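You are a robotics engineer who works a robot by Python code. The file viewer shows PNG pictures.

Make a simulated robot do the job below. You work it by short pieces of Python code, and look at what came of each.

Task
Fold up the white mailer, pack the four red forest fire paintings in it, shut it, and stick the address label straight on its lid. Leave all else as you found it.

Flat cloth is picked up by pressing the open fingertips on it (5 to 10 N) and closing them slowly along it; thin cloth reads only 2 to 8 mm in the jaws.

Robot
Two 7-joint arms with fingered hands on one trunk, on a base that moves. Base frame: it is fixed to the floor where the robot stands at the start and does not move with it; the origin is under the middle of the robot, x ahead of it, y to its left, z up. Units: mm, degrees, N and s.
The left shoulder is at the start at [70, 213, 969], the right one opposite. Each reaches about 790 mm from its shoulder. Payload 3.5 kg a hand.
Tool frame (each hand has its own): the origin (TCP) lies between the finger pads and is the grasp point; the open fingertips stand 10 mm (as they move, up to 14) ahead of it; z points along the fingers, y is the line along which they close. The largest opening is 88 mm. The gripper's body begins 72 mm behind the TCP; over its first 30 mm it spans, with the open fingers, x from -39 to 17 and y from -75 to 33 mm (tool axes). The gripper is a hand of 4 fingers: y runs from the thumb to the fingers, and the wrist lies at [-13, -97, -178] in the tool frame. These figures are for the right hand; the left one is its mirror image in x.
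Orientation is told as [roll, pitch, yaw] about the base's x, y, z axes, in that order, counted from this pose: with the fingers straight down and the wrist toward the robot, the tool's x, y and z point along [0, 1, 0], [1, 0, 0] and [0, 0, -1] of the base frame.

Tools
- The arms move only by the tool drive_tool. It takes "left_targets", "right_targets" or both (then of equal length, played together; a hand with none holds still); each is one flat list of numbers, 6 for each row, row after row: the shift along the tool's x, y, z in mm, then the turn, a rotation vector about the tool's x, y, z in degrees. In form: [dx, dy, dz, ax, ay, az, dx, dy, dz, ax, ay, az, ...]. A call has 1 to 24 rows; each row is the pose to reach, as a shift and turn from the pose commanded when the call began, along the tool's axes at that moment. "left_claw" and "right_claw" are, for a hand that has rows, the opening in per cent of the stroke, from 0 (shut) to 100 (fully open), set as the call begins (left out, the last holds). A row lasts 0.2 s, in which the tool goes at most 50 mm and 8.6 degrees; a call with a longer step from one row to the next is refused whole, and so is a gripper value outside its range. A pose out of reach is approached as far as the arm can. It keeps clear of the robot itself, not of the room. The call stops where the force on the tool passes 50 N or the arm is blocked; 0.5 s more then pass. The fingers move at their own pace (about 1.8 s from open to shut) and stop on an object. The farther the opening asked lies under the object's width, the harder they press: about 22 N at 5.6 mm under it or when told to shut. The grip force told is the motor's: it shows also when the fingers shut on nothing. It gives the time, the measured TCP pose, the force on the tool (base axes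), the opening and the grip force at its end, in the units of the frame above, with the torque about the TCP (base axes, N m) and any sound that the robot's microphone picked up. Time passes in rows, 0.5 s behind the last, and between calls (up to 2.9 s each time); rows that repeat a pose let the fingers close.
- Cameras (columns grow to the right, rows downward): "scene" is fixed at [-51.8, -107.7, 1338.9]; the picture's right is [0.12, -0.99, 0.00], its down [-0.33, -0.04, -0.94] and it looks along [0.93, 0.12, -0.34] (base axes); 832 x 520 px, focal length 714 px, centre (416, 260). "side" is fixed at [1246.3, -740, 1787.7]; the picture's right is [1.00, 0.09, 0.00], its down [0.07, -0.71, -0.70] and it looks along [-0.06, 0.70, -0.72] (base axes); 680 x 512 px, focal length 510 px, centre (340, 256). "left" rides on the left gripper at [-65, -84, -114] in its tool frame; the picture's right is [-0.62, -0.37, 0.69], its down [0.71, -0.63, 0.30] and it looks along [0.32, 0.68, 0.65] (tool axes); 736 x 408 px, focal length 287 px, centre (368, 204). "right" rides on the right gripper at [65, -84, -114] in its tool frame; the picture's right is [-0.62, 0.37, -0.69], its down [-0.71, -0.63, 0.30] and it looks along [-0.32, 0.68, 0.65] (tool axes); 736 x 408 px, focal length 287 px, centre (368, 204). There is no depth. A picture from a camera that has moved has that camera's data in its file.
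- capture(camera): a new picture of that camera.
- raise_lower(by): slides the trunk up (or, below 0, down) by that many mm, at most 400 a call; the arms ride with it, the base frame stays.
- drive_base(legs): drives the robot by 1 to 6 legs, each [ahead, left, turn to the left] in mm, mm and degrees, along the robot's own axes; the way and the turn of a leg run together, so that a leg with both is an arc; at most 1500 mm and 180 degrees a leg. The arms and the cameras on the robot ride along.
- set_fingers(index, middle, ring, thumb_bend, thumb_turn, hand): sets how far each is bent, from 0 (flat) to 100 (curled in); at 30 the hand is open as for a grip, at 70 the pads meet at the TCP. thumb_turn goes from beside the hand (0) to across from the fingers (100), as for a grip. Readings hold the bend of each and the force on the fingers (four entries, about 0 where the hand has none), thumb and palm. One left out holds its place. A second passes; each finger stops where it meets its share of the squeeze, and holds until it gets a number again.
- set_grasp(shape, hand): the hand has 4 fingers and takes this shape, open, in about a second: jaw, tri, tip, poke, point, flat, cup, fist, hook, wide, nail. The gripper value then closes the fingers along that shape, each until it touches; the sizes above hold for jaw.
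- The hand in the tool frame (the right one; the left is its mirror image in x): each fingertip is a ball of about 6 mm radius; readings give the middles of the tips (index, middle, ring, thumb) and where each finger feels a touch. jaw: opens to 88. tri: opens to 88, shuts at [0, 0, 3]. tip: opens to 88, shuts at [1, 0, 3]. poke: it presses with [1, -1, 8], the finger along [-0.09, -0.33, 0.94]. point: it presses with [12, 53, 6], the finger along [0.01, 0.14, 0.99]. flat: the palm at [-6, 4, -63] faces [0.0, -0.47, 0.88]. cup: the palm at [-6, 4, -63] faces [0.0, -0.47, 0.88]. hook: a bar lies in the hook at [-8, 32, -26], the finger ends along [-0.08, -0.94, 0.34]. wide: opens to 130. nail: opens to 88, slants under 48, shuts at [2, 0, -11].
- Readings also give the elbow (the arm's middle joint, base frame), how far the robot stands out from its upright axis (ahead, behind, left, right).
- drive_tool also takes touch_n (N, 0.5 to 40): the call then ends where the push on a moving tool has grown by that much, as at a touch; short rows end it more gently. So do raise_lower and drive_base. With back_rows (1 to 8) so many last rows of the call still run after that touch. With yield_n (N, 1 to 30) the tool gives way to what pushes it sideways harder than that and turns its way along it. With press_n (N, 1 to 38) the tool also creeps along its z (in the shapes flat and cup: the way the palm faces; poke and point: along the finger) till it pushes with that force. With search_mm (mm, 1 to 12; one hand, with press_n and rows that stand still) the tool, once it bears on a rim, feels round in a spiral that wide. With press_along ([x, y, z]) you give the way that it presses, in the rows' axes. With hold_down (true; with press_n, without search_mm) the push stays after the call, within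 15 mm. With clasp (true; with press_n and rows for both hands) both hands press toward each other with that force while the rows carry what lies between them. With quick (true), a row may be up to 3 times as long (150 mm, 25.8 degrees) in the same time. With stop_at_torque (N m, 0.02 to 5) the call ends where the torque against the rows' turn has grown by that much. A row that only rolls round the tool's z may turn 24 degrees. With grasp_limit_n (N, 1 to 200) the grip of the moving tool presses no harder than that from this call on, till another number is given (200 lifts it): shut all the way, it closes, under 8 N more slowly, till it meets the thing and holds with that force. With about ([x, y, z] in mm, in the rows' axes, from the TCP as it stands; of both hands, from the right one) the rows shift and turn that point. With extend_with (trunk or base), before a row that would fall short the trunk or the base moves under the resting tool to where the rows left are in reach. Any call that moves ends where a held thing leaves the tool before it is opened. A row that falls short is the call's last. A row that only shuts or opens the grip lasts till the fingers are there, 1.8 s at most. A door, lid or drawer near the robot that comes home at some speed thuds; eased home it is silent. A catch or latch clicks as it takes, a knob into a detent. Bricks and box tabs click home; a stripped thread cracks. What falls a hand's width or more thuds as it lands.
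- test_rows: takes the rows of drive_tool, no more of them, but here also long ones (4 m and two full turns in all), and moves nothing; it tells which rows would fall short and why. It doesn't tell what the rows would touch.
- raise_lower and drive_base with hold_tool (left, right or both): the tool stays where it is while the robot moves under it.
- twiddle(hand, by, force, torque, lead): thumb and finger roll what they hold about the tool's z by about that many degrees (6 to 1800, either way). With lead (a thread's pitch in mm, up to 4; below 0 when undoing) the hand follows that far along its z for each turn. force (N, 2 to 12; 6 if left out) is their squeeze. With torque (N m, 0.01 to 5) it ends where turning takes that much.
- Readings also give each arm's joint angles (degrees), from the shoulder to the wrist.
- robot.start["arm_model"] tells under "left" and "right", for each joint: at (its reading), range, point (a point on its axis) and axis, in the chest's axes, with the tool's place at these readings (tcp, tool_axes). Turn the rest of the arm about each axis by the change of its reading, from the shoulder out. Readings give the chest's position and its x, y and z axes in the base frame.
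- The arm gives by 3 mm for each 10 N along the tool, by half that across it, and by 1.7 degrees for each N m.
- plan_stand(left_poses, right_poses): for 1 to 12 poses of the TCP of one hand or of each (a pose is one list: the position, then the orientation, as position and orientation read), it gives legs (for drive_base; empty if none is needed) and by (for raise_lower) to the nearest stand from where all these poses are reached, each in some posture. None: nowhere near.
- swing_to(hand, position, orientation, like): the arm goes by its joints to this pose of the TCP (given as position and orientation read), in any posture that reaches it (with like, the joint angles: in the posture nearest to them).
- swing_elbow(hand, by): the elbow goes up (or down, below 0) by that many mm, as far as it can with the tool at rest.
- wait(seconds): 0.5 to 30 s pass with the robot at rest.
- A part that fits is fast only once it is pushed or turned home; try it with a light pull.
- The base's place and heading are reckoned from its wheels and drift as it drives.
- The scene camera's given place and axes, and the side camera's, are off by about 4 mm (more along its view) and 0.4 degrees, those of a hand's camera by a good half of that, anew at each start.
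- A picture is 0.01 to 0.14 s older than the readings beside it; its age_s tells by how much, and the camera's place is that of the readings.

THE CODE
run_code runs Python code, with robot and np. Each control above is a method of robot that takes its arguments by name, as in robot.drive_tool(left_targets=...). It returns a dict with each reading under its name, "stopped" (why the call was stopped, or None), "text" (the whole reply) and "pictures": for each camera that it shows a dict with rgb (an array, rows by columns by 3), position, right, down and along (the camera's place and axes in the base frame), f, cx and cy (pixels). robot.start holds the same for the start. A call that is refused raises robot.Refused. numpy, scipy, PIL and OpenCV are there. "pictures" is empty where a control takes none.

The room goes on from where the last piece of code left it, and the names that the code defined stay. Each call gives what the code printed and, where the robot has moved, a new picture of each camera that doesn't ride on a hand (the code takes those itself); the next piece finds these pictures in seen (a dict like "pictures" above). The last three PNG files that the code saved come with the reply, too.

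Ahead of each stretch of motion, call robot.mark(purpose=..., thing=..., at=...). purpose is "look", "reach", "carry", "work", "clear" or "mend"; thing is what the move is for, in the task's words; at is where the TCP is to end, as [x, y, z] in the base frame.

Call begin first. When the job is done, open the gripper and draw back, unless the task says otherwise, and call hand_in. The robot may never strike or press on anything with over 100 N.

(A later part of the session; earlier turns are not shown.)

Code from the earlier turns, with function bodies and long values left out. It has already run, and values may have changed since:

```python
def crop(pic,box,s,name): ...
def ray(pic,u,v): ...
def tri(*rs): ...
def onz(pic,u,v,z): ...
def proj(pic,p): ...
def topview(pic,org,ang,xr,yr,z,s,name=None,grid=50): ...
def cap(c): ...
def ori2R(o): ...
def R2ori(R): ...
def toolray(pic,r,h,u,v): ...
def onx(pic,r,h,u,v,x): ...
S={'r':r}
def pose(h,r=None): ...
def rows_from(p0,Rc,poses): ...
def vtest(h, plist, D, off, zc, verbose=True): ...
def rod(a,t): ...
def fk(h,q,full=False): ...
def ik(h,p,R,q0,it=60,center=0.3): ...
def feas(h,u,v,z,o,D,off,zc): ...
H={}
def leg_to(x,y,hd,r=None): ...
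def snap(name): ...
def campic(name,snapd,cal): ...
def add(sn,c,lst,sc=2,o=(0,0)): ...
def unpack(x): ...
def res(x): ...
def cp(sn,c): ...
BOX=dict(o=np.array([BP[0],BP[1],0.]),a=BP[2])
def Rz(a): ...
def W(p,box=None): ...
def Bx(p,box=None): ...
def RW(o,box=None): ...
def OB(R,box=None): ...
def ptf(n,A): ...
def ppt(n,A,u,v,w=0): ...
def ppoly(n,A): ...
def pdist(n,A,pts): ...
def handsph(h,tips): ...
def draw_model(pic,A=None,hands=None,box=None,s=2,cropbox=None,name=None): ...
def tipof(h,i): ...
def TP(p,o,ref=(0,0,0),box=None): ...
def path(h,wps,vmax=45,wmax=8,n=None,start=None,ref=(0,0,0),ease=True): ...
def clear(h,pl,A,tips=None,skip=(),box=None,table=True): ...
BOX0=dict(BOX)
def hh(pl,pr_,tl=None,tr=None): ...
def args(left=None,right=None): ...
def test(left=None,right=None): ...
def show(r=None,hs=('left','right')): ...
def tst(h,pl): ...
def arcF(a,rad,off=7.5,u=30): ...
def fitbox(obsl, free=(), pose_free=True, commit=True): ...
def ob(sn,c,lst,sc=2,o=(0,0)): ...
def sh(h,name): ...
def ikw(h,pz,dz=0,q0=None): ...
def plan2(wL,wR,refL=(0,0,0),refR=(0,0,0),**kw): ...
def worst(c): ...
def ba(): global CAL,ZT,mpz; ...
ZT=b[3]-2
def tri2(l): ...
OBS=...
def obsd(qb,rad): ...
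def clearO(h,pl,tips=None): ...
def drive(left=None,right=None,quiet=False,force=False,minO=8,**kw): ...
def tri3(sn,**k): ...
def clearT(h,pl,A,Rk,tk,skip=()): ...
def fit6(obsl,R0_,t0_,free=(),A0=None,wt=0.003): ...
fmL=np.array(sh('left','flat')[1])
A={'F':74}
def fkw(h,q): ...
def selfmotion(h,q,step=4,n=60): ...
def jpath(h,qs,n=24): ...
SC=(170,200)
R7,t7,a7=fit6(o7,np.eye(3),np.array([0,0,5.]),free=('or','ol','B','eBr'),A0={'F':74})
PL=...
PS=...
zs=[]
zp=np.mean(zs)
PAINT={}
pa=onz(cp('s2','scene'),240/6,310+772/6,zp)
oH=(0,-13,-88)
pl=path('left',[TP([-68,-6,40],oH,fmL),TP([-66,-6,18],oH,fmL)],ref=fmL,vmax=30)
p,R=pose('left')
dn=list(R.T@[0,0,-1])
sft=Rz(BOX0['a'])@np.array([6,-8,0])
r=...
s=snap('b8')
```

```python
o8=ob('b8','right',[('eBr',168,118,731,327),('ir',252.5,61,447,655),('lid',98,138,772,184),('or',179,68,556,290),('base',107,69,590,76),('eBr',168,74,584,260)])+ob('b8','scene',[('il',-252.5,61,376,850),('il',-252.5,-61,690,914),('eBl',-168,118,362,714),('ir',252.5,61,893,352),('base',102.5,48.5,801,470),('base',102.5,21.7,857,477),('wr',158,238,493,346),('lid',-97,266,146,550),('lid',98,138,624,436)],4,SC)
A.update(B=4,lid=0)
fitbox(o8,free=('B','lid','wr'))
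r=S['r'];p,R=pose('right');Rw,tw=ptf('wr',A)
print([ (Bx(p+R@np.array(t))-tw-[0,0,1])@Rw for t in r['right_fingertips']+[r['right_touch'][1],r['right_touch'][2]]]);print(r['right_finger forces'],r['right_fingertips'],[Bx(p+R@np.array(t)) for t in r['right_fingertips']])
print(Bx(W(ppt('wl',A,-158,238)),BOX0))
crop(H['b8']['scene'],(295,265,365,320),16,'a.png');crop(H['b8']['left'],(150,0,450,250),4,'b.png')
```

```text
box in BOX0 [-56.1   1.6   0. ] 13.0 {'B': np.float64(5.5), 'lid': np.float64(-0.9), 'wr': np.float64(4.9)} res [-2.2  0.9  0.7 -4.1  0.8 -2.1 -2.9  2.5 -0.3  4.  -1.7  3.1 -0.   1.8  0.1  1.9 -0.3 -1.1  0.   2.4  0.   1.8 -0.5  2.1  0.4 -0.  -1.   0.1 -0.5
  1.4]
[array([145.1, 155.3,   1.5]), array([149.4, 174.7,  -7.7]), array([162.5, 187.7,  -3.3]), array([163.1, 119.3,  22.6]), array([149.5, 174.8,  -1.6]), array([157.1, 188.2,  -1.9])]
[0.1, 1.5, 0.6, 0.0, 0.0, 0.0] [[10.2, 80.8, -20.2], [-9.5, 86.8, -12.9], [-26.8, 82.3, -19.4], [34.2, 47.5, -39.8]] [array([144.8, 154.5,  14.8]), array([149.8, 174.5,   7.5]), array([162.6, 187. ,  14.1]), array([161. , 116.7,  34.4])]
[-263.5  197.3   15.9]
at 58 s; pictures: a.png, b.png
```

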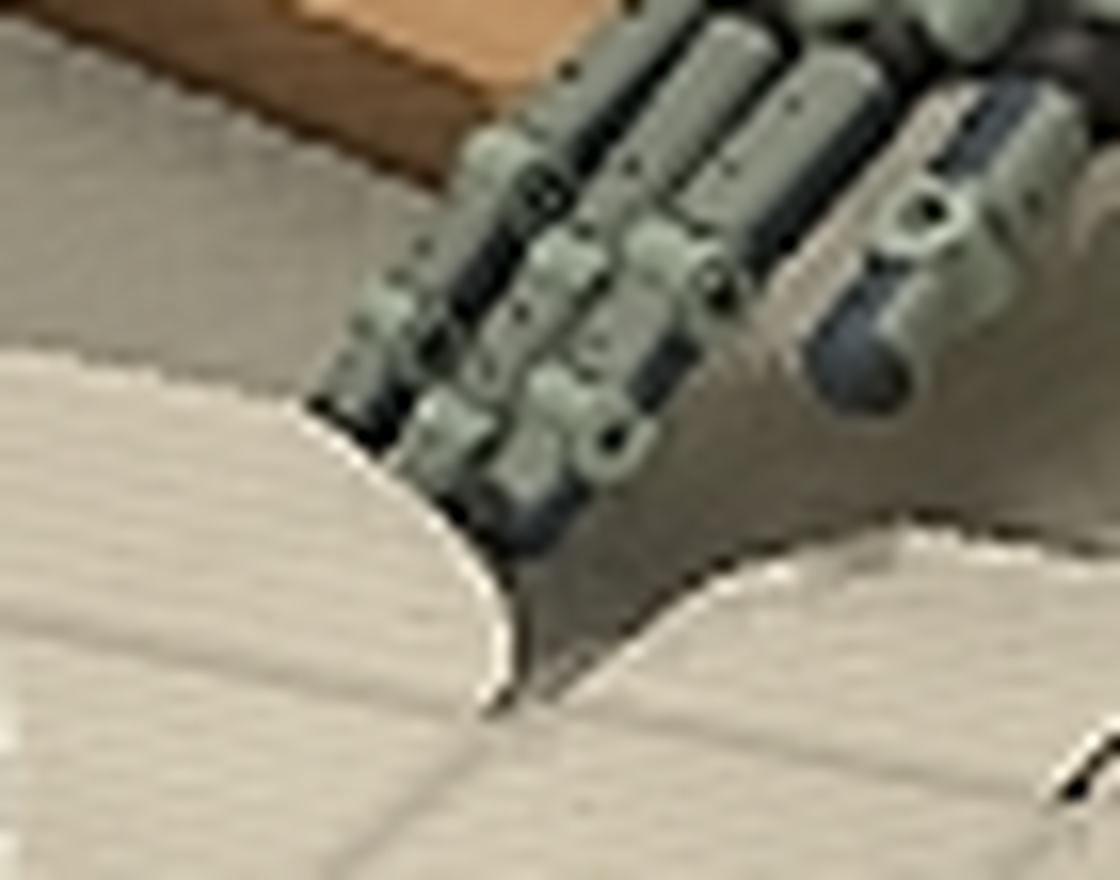

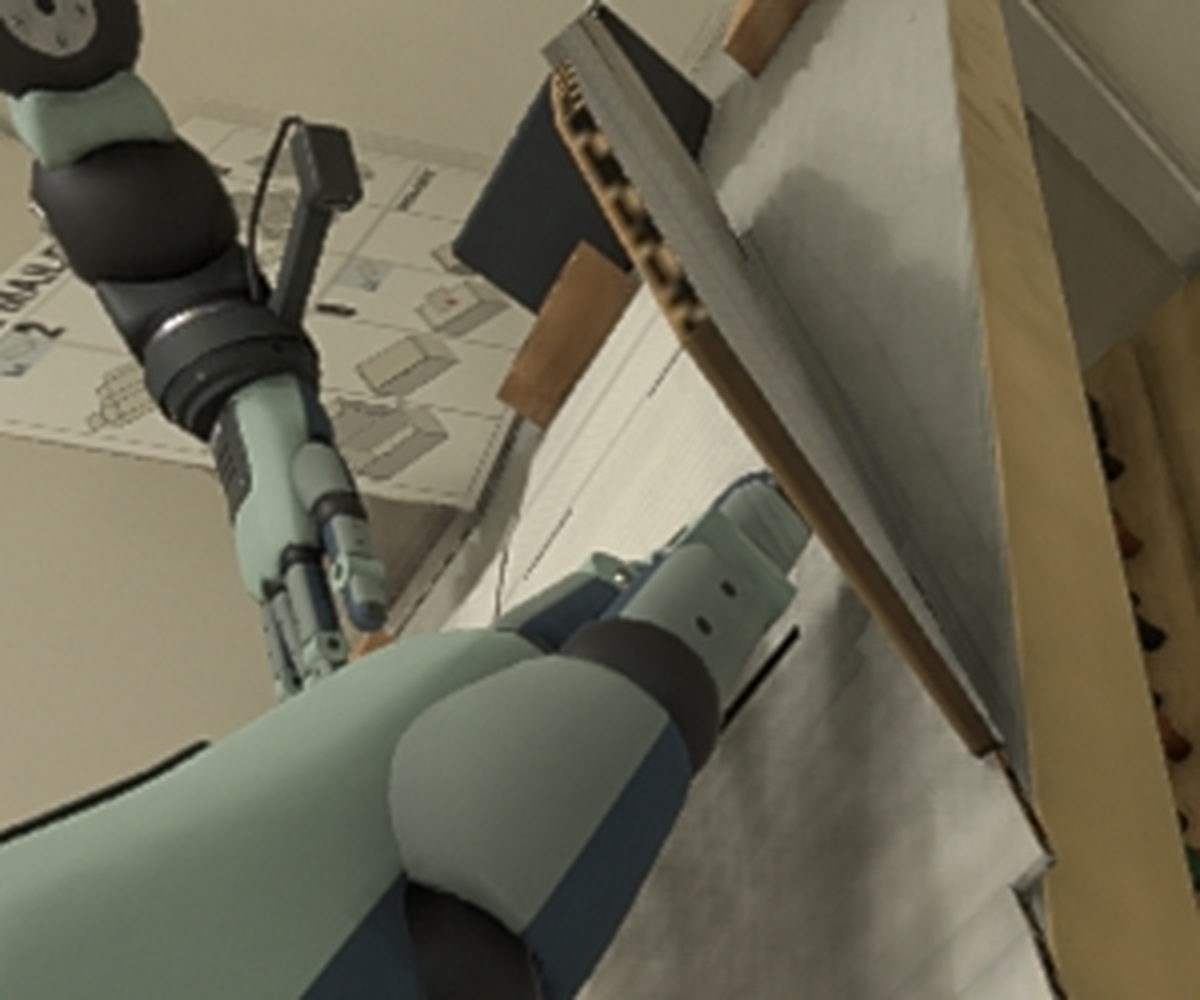

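```python
print(S['r']['right_bend'])
p,R=pose('left');dn=list(R.T@[0,0,-1])
r=drive(left=[(p,R)]*5,press_n=18,press_along=dn,hold_down=True,force=True)
print(r['left_fingertips'],r['left_bend'])
b=S['r']['right_bend']
S['r']=robot.set_fingers(hand='right',index=b[0]+7,ring=b[2]+7);show();print(S['r']['right_fingertips'])
```

```text
[0.0, 1.0, 1.0, 70.0, 0.0]
t 59.1 stopped None {}
left tcp [-141.7  -25.4  -36.8] ori [  0.4 -15.5 -88.3] F [-2.7  2.2 13.4] w 0.1 ff [4.9, 7.3, 1.4, 0.0, 0.0, 0.1] 
   idx [-67.5 -33.7   7.1] th [-104.5  -58.5   13.1] q [  91   20   11  103  -41    5 -103]
{'left_mean force': [-2.22, 2.35, 10.53], 'left_still pressing with': 18, 'left_touch': [[-9.1, 81.8, -18.8], [8.4, 91.1, -15.9], [26.4, 82.3, -18.3], None], 'right_mean force': [2.1, -1.43, -1.55], 'right_touch': [None, [-9.0, 91.9, -24.2], None, None], "left joints allow a turn about the tool's z of": [120.0, -80.0], 'stops so far': 1}
[[-10.4, 83.0, -22.7], [9.0, 91.8, -20.3], [27.7, 83.6, -23.1], [-34.0, 48.2, -38.7]] [0.0, 0.0, 0.0, 70.0, 0.0]
t 60.4 stopped None {}
left tcp [-141.   -23.8  -36.9] ori [  0.8 -16.5 -88.4] F [-3.3  1.2 19.8] w 0.1 ff [4.9, 10.3, 4.4, 0.0, 0.0, 0.0] 
   idx [-69.1 -31.6   5.3] th [-104.7  -57.4   13.4] q [  90   20   11  103  -42    4 -103]
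right tcp [219.1 121.2  -4.8] ori [-0.2  0.2 58.9] F [ 3.  -0.  -1.5] w 30.6 ff [0.0, 2.6, 0.0, 0.0, 0.0, 0.0] 
   idx [150.2 152.2   8.6] th [160.6 116.4  34.7] q [  84   33   48   48   12  -45 -112]
{'left_mean force': [-2.57, 1.67, 16.83], 'left_still pressing with': 18, 'left_touch': [[-10.3, 80.7, -17.6], [9.2, 90.1, -15.1], [27.1, 81.9, -17.4], None], 'right_mean force': [2.05, -0.61, -1.84], 'right_touch': [None, [-8.3, 92.3, -24.6], None, None], 'stops so far': 1}
[[9.0, 75.0, -13.7], [-9.3, 88.2, -18.1], [-26.8, 76.1, -13.7], [34.2, 47.5, -39.8]]
at 60 s; pictures: scene, side
```

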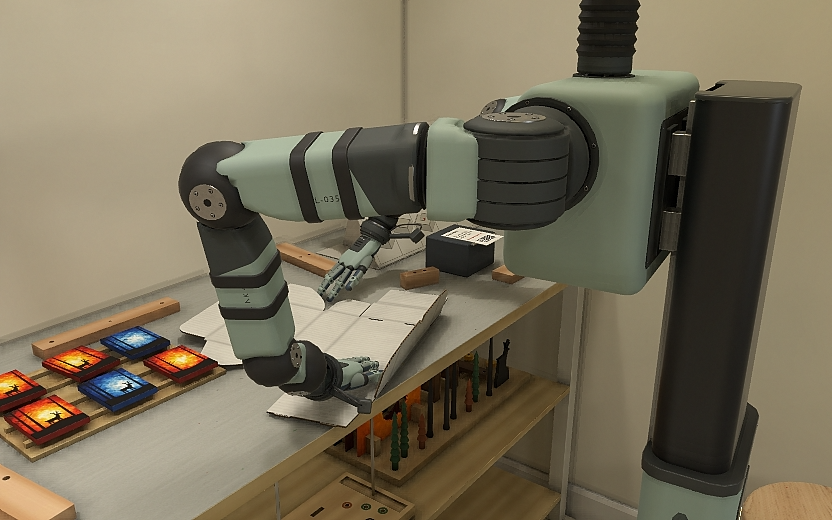

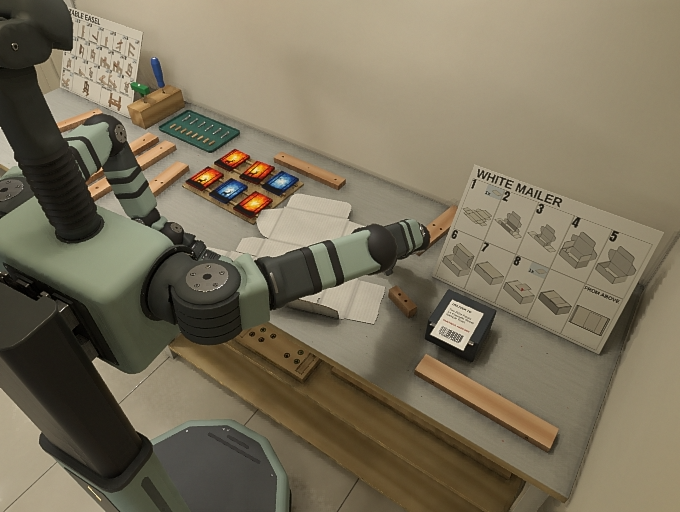

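```python
s=snap('b9')
crop(s['scene'],(295,265,365,320),16,'a.png');crop(s['side'],(230,170,330,250),10,'b.png');draw_model(cp('b9','right'),A,name='c.png')
```

```text
at 60 s; pictures: a.png, b.png, c.png
```

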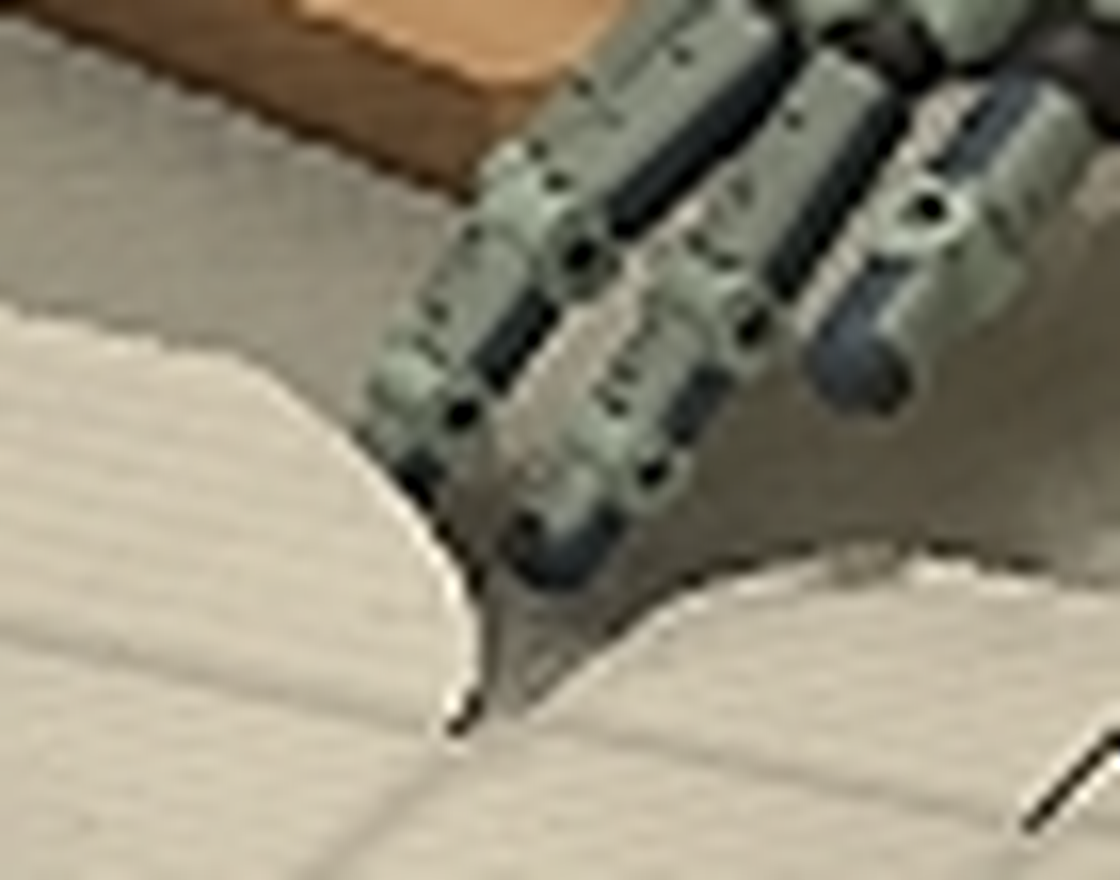

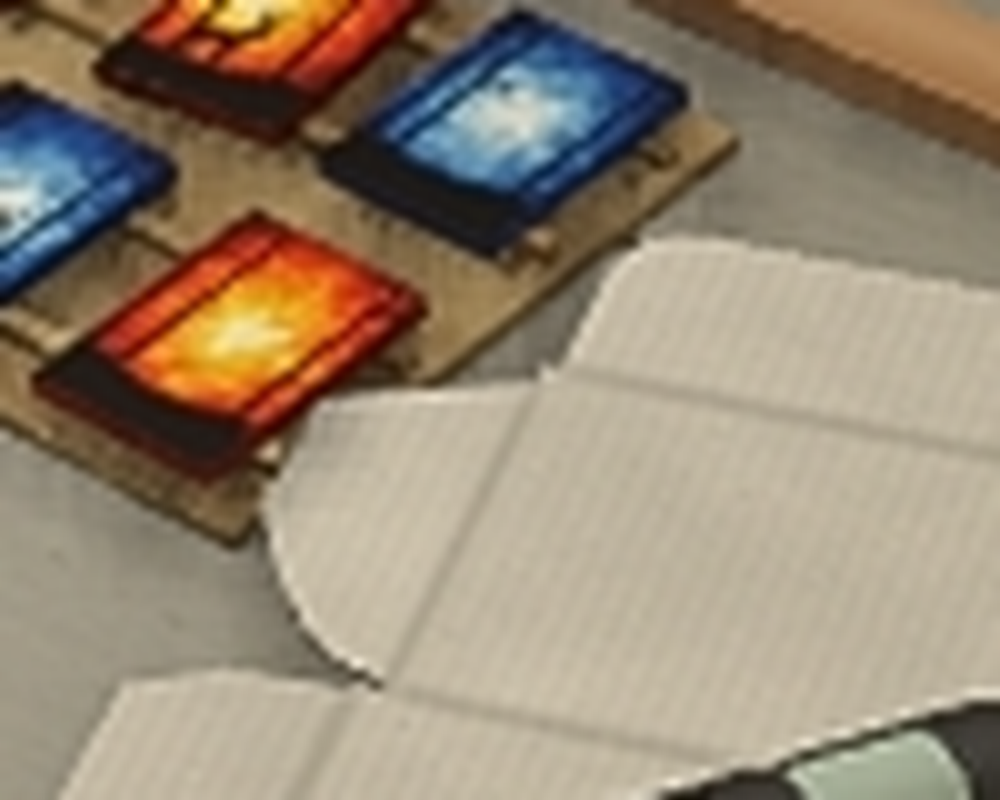

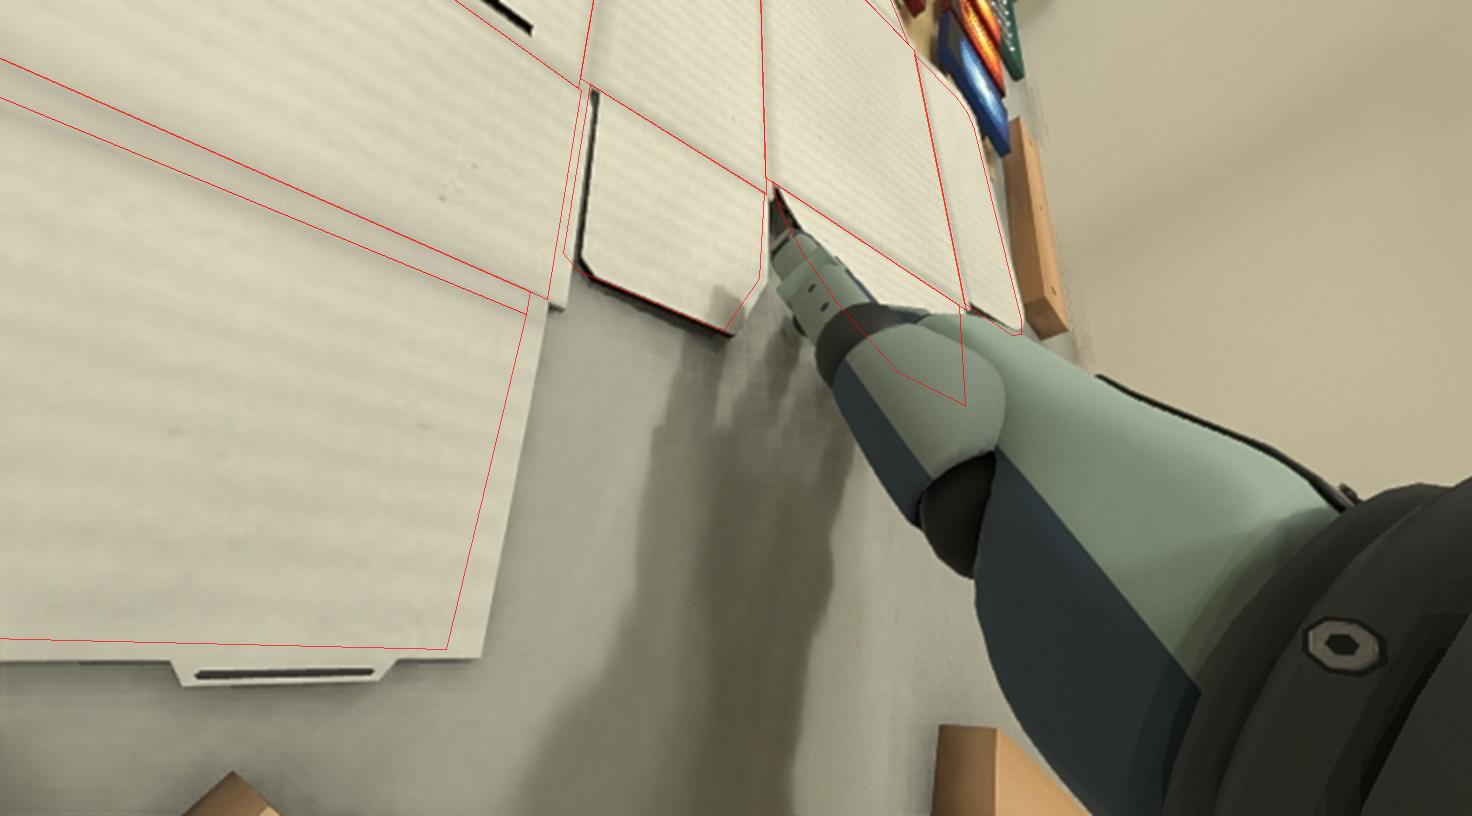

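```python
o9=ob('b9','right',[('eBr',168,118,735,334),('ir',252.5,61,482,657),('lid',98,138,776,187),('or',179,68,565,309),('base',107,69,594,91),('base',102.5,48.5,531,30)])+ob('b9','scene',[('il',-252.5,61,267.3,412.6),('il',-252.5,-61,345,428.3),('lid',98,138,323,310.6)],1,(0,0))
fitbox(o9,free=('B','lid','wr'))
robot.mark(purpose="work",thing="white mailer back wall",at=list(W([190,140,20])))
p,R=pose('right');nl=np.array([-8.3,92.3,-24.6]);c0=Bx(p+R@nl);o0=OB(R);print(c0,o0)
wR=[TP(c0+[-3,0,1],(0,-7,o0[2]+1),nl),TP(c0+[-12,1,3],(0,-14,o0[2]+3),nl),TP(c0+[-24,2,10],(0,-17,o0[2]+6),nl)]
pR=path('right',wR,ref=nl,vmax=14,wmax=4);print(len(pR),clearO('right',pR))
r=drive(right=pR)
print(r.get('right_touch'),r['right_fingertips'])
s=snap('c1')
crop(s['scene'],(265,235,385,335),10,'a.png');crop(s['side'],(230,170,330,250),10,'b.png');draw_model(cp('c1','right'),A,name='c.png')
```

```text
box in BOX0 [-54.3   3.    0. ] 14.03 {'B': np.float64(5.5), 'lid': np.float64(-29.7), 'wr': np.float64(4.9)} res [ 0.2  0.5 -0.4 -0.3 -0.3 -0.6  0.2 -0.6  1.1  1.5 -0.9  1.8 -0.7  1.8  1.1  1.4  1.   0.2]
[145.2 172.4  19.5] [-0.2  0.2 57.9]
6 [(50, 'ring0', 'block'), (41, 'ring0', 'block'), (34, 'ring0', 'block'), (27, 'cam', 'block'), (20, 'cam', 'block'), (18, 'cam', 'block')]
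Traceback (most recent call last):
  File "code58", line 8, in <module>
    r=drive(right=pR)
  File "code33", line 19, in drive
    if 'fall short' in t: raise RuntimeError('NOT MOVED: '+t[:600])
                          ^^^^^^^^^^^^^^^^^^^^^^^^^^^^^^^^^^^^^^^^^
RuntimeError: NOT MOVED: right hand would fall short: row 6 (row 6: the arm is stretched; short by 5.0 mm and 2.0 degrees; the last pose is in reach with the trunk moved by -150.0 mm; with extend_with the robot looks for a place from which the rows are in reach)
right fingertips at the last pose, as now bent (base frame): [[1195.0, 198.0, 815.0], [1198.0, 220.0, 823.0], [1217.0, 225.0, 815.0], [1205.0, 156.0, 831.0]]
at 60 s; pictures: scene, side
```

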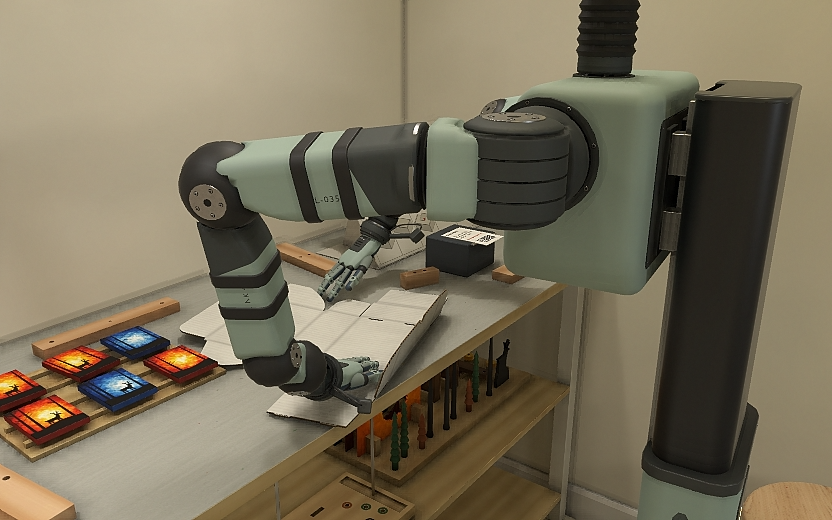

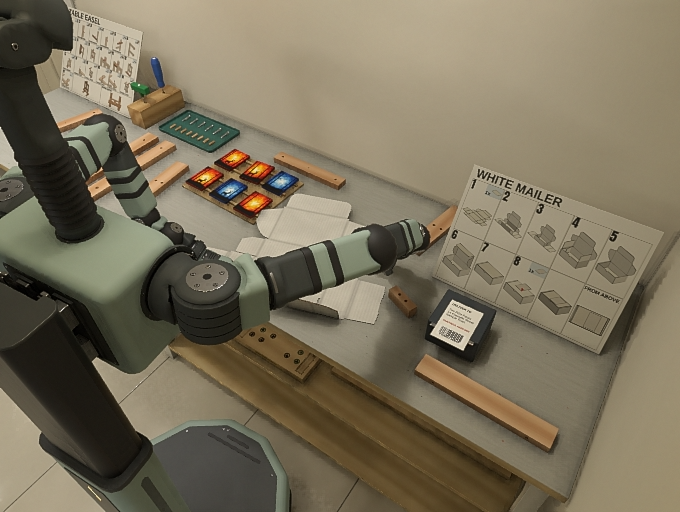

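```python
A.update(B=6,lid=0)
wR=[TP(c0+[-3,0,1],(0,-7,o0[2]-1),nl),TP(c0+[-12,1,4],(0,-13,o0[2]-2),nl),TP(c0+[-24,1,12],(0,-15,o0[2]-2),nl)]
pR=path('right',wR,ref=nl,vmax=14,wmax=4);print(len(pR),clearO('right',pR))
r=drive(right=pR)
print(r.get('right_touch'),r['right_fingertips'])
s=snap('c1')
crop(s['scene'],(265,235,385,335),10,'a.png');crop(s['side'],(230,170,330,250),10,'b.png');draw_model(cp('c1','right'),A,name='c.png')
```

```text
6 [(49, 'ring0', 'block'), (40, 'ring0', 'block'), (32, 'ring0', 'block'), (25, 'ring0', 'block'), (24, 'ring0', 'block'), (27, 'ring0', 'block')]
t 62.1 stopped None {}
right tcp [187.2 120.1 -16. ] ori [  0.  -15.4  55.7] F [ 2.7 -0.4 -1.9] w 30.6 ff [0.1, 3.3, 0.1, 0.1, 0.1, 0.0] 
   idx [125.4 151.3  17.1] th [138.8 111.7  34.9] q [  73   38   59   49   -1  -46 -110]
{'left_still pressing with': 18, 'left_touch': [[-10.0, 78.8, -16.8], [8.8, 88.1, -13.8], [27.7, 78.6, -15.9], None], 'right_touch': [None, [-5.7, 92.6, -23.0], None, None], "right joints allow a turn about the tool's z of": [160.0, -20.0], 'stops so far': 1}
[None, [-5.7, 92.6, -23.0], None, None] [[9.0, 75.0, -13.7], [-9.1, 89.9, -17.6], [-26.8, 76.1, -13.7], [34.2, 47.5, -39.8]]
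at 62 s; pictures: scene, side, a.png, b.png, c.png
```

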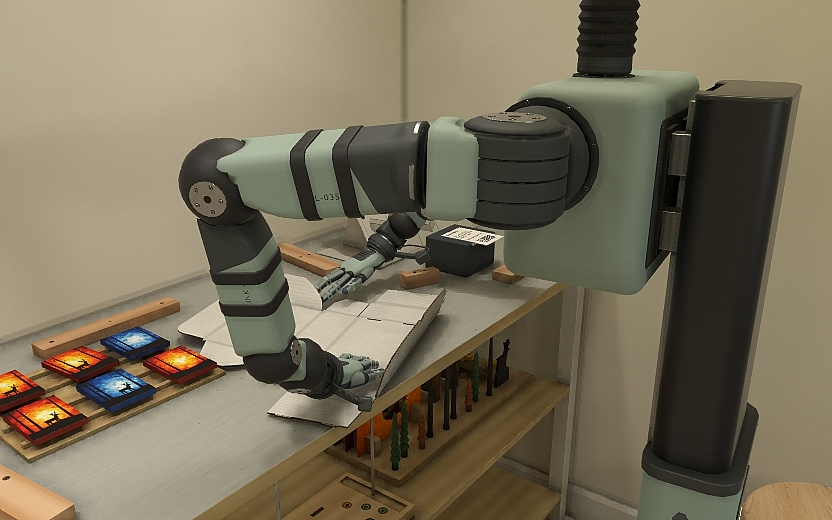

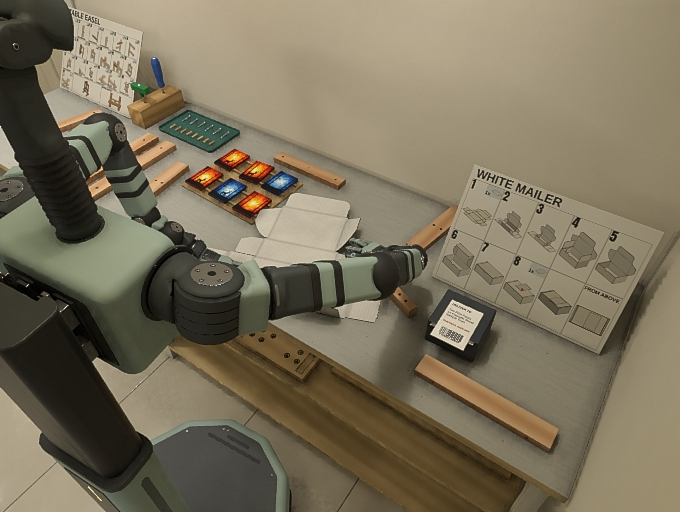

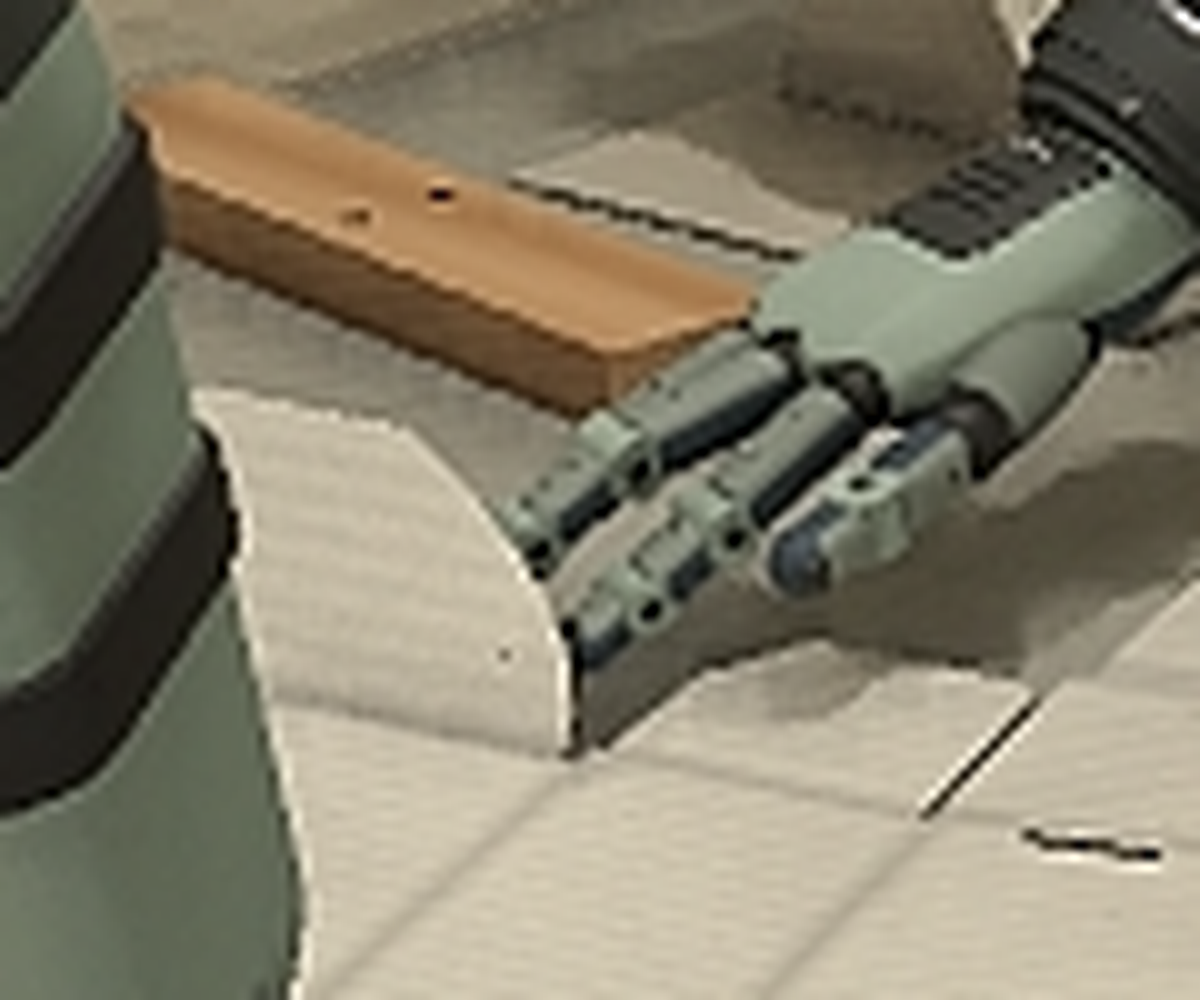

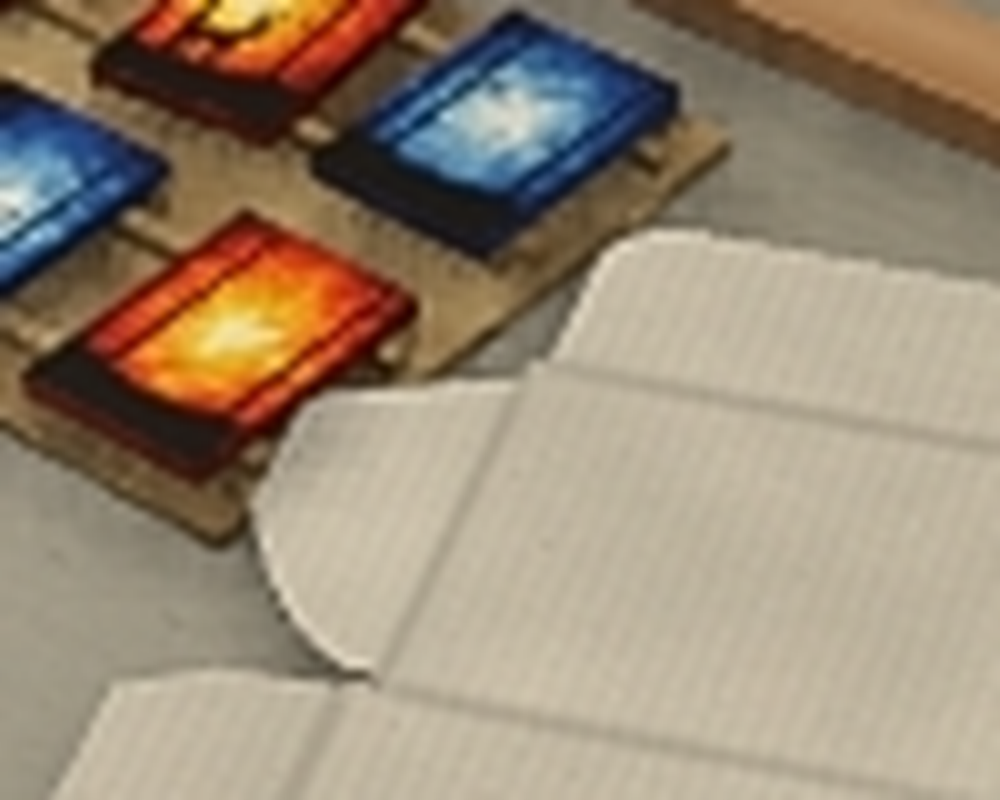

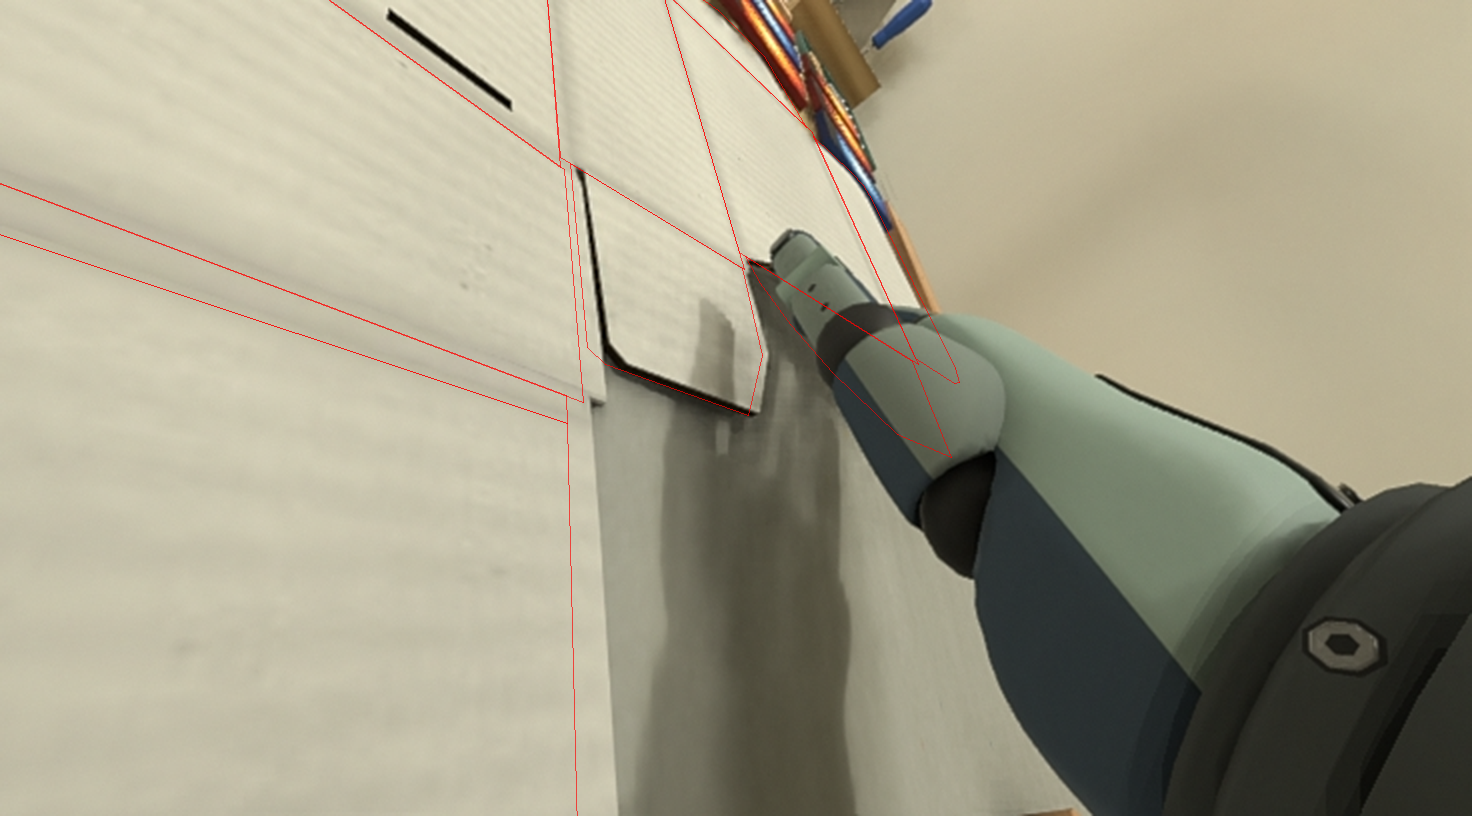

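```python
p,R=pose('right');nl=np.array([-5.7,92.6,-23.]);c0=Bx(p+R@nl);o0=OB(R);print(c0,o0)
def rotB(c,da,dr=0,du=0):
    v,z=c[1]-67,c[2]-1;r_=np.hypot(v,z)+dr;a=np.arctan2(z,v)+np.radians(da);return np.array([c[0]+du,67+r_*np.cos(a),1+r_*np.sin(a)])
wR=[TP(rotB(c0,d,dr=d*.25,du=-d*.08),(0,-15,o0[2]+d*.3),nl) for d in(8,16,24,32)]
pR=path('right',wR,ref=nl,vmax=14,wmax=4)
r=drive(right=pR)
print(r.get('right_touch'),r['right_fingertips'])
s=snap('c2')
crop(s['scene'],(160,180,460,440),4,'a.png');crop(s['side'],(200,150,420,340),5,'b.png');crop(s['right'],(0,0,736,408),2,'c.png')
```

```text
[121.7 171.6  30.7] [  0.  -15.4  55.7]
t 64.6 stopped None {}
right tcp [192.1 105.8  41.3] ori [  0.  -14.6  65.7] F [0.3 0.6 0.7] w 30.6 ff [0.0, 0.1, 0.0, 0.0, 0.0, 0.0] 
   idx [125.4 126.1  73.4] th [145.3  89.5  91.7] q [  85   40   52   55    2  -54 -113]
{'left_still pressing with': 18, 'left_touch': [[-9.5, 78.6, -17.2], [8.9, 89.1, -14.2], [27.9, 80.0, -16.4], None], "right joints allow a turn about the tool's z of": [180.0, -30.0], 'stops so far': 1}
None [[9.0, 75.0, -13.7], [-8.5, 92.7, -21.0], [-26.8, 76.1, -13.7], [34.2, 47.5, -39.8]]
at 65 s; pictures: scene, side, a.png, b.png, c.png
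```

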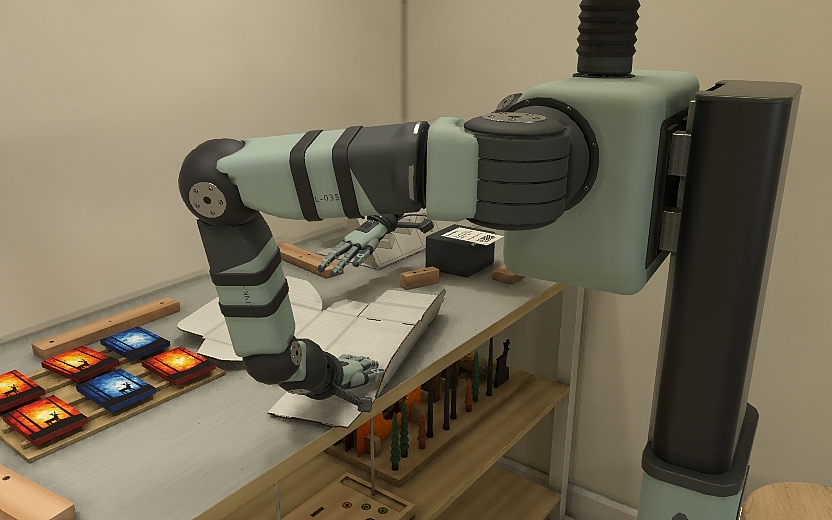

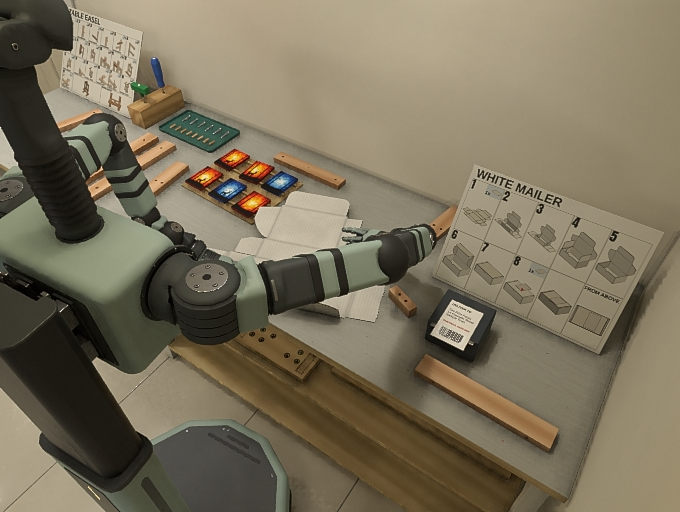

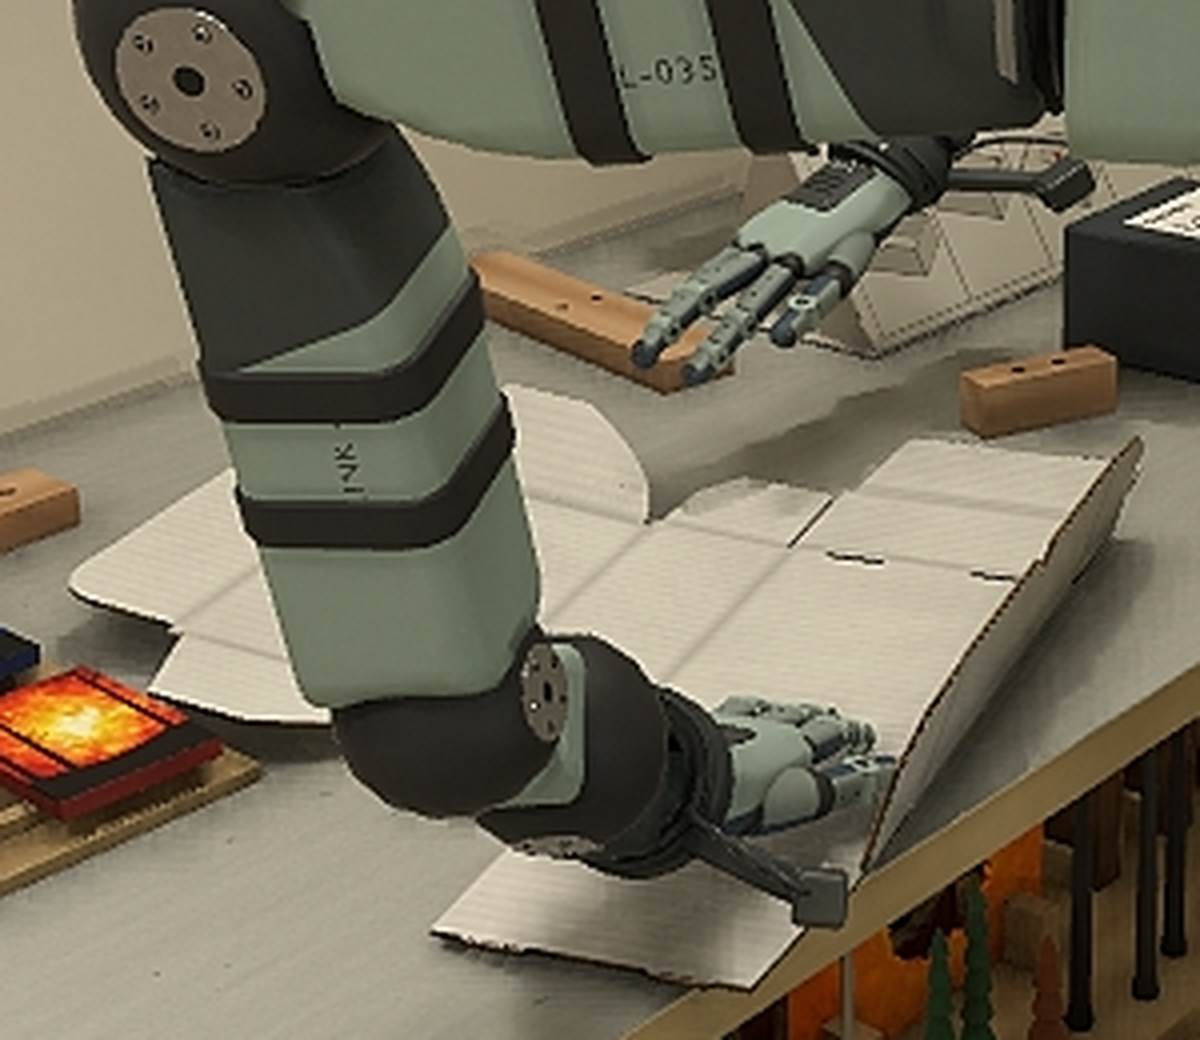

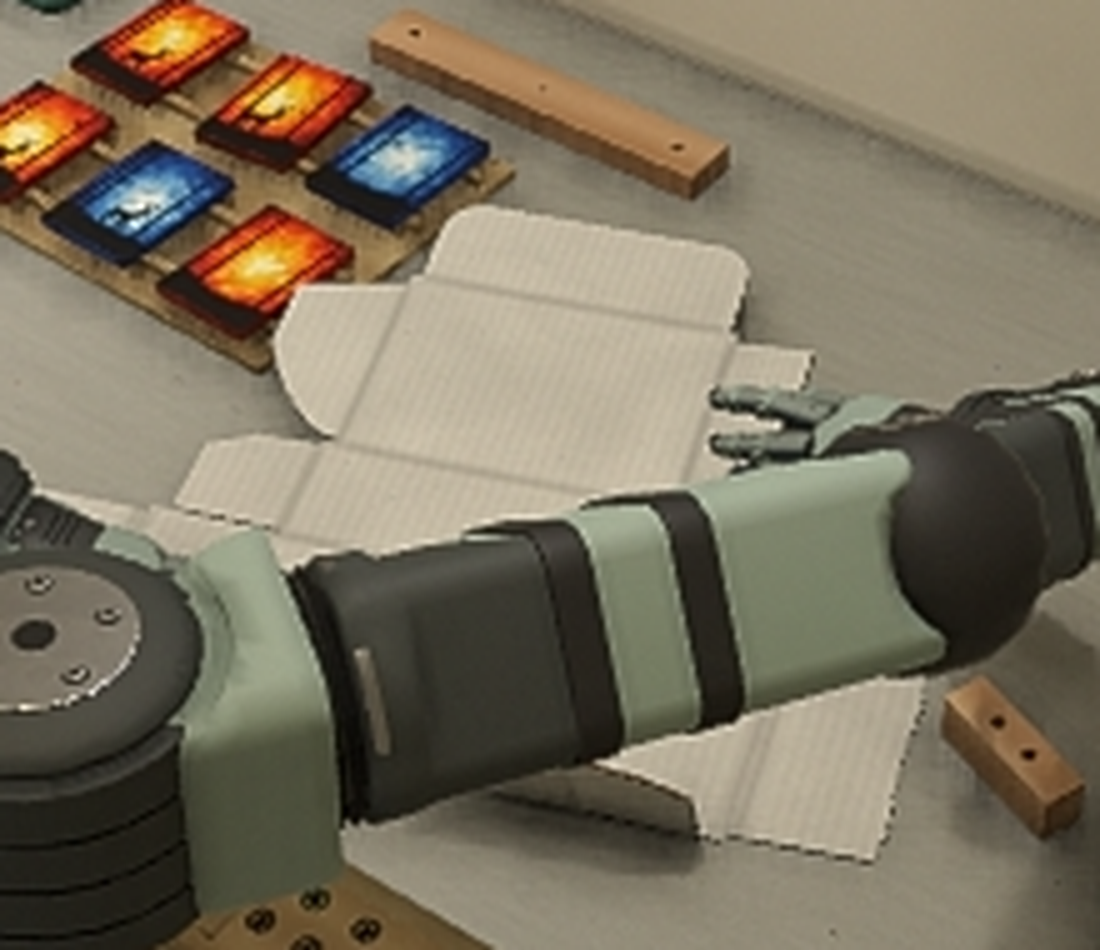

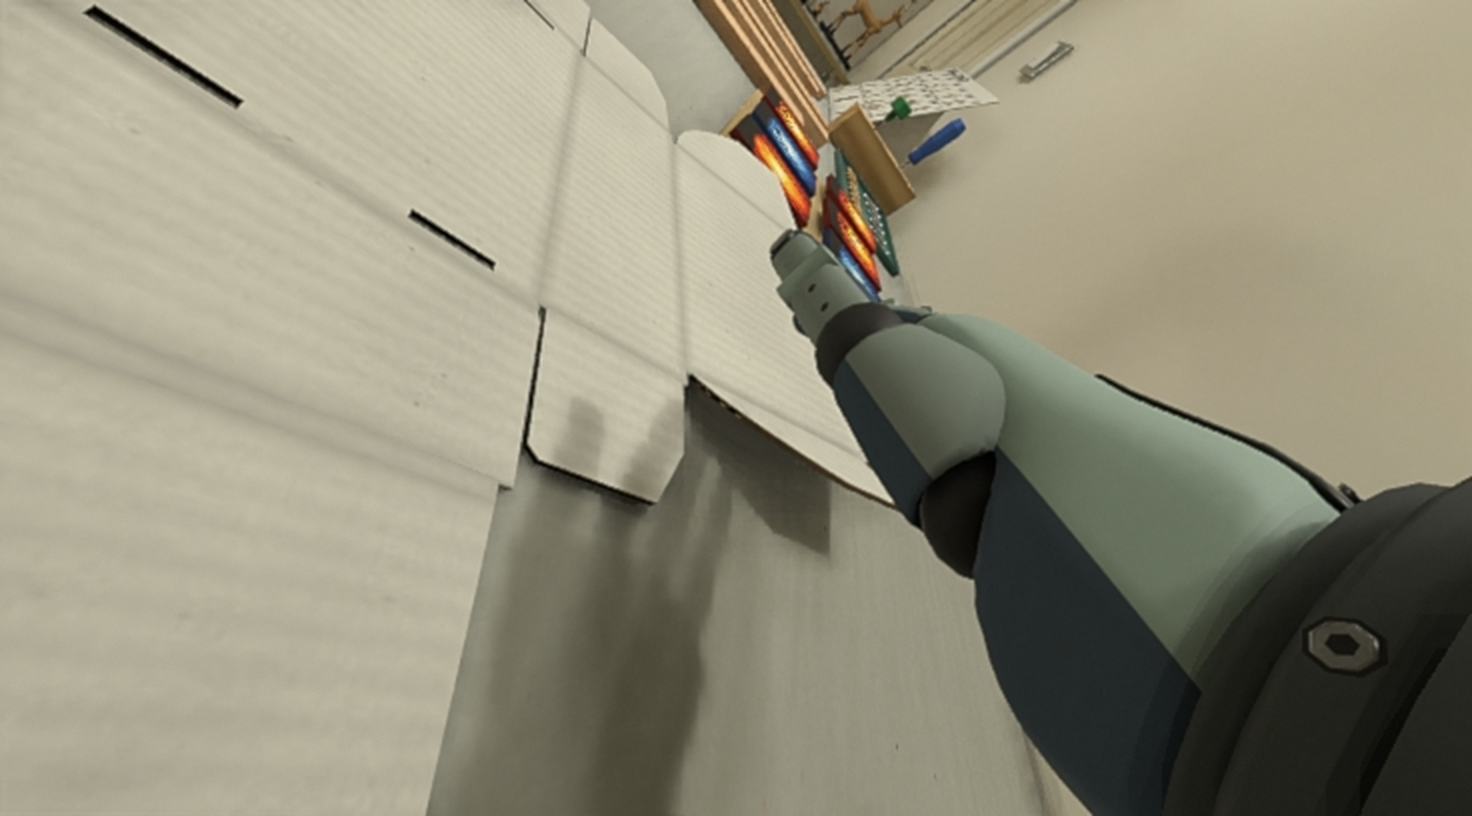

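```python
oc2=ob('c2','right',[('eBr',168,118,654,501),('lid',98,138,690,376),('or',179,68,511,487),('base',107,69,543,308),('base',102.5,48.5,493,266),('base',102.5,21.7,411,213),('base',102.5,-21.7,239,102),('base',102.5,-48.5,89,9),('lid',-98,138,676,141),('base',-107,69,585,55)])+ob('c2','scene',[('il',-252.5,61,431,932),('il',-252.5,-61,752,986),('lid',98,138,646,521),('wl',-158,238,148,692),('lid',-97,266,172,628),('wr',158,238,504,384),('wr',158,194,590,399),('ir',252.5,61,908,438)],4,(160,180))+ob('c2','side',[('wl',-158,238,300,286),('lid',-97,266,415,277),('lid',97,266,738,330),('wr',158,238,812,352),('ir',252.5,-61,873,859),('tuck',-76,330,485,206),('tuck',76,330,722,248)],5,(200,150))
A.update(B=8,lid=0,wr=30)
fitbox(oc2,free=('B','lid','wr','tuck','wl'))
for pn,u,v in(('lid',97,200),('lid',97,266),('tuck',93,300),('tuck',76,330),('wr',158,194),('wr',158,238),('wl',-158,238)):print(pn,ppt(pn,A,u,v),Bx(W(ppt(pn,A,u,v)),BOX0))
```

```text
box in BOX0 [-55.2   3.5   0. ] 14.89 {'B': np.float64(4.9), 'lid': np.float64(1.9), 'wr': np.float64(31.6), 'tuck': np.float64(2.1), 'wl': np.float64(6.8)} res [ 0.8  0.3  0.1 -2.6  0.1 -0.8  0.1 -0.2 -0.7 -0.4 -0.4  0.2 -0.7  0.8  2.2  1.4 -0.3  0.8 -0.9  0.7  0.2  2.3  0.1  3.5  0.9  0.8  0.5  0.1  0.8
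  0.3  1.7 -0.9  0.6  0.2  1.6  0.4  0.  -0.1  0.2  0.2 -0.2  1.4  0.1 -0.1 -0.   0.9 -0.1 -0.2  1.7  0.1]
lid [ 97.  199.3  14.4] [-12.6 221.1  14.4]
lid [ 97.  264.8  22.2] [-29.5 284.4  22.2]
tuck [ 93.  298.4  27.4] [-42.  315.9  27.4]
tuck [ 76.  328.1  32. ] [-66.  340.1  32. ]
wr [149.  189.6  45.4] [ 40.1 225.   45.4]
wr [149.  233.3  50.6] [ 28.8 267.2  50.6]
wl [-157.6  236.2   26.1] [-268.1  191.3   26.1]
at 65 s; pictures: none, as the robot has not moved
```

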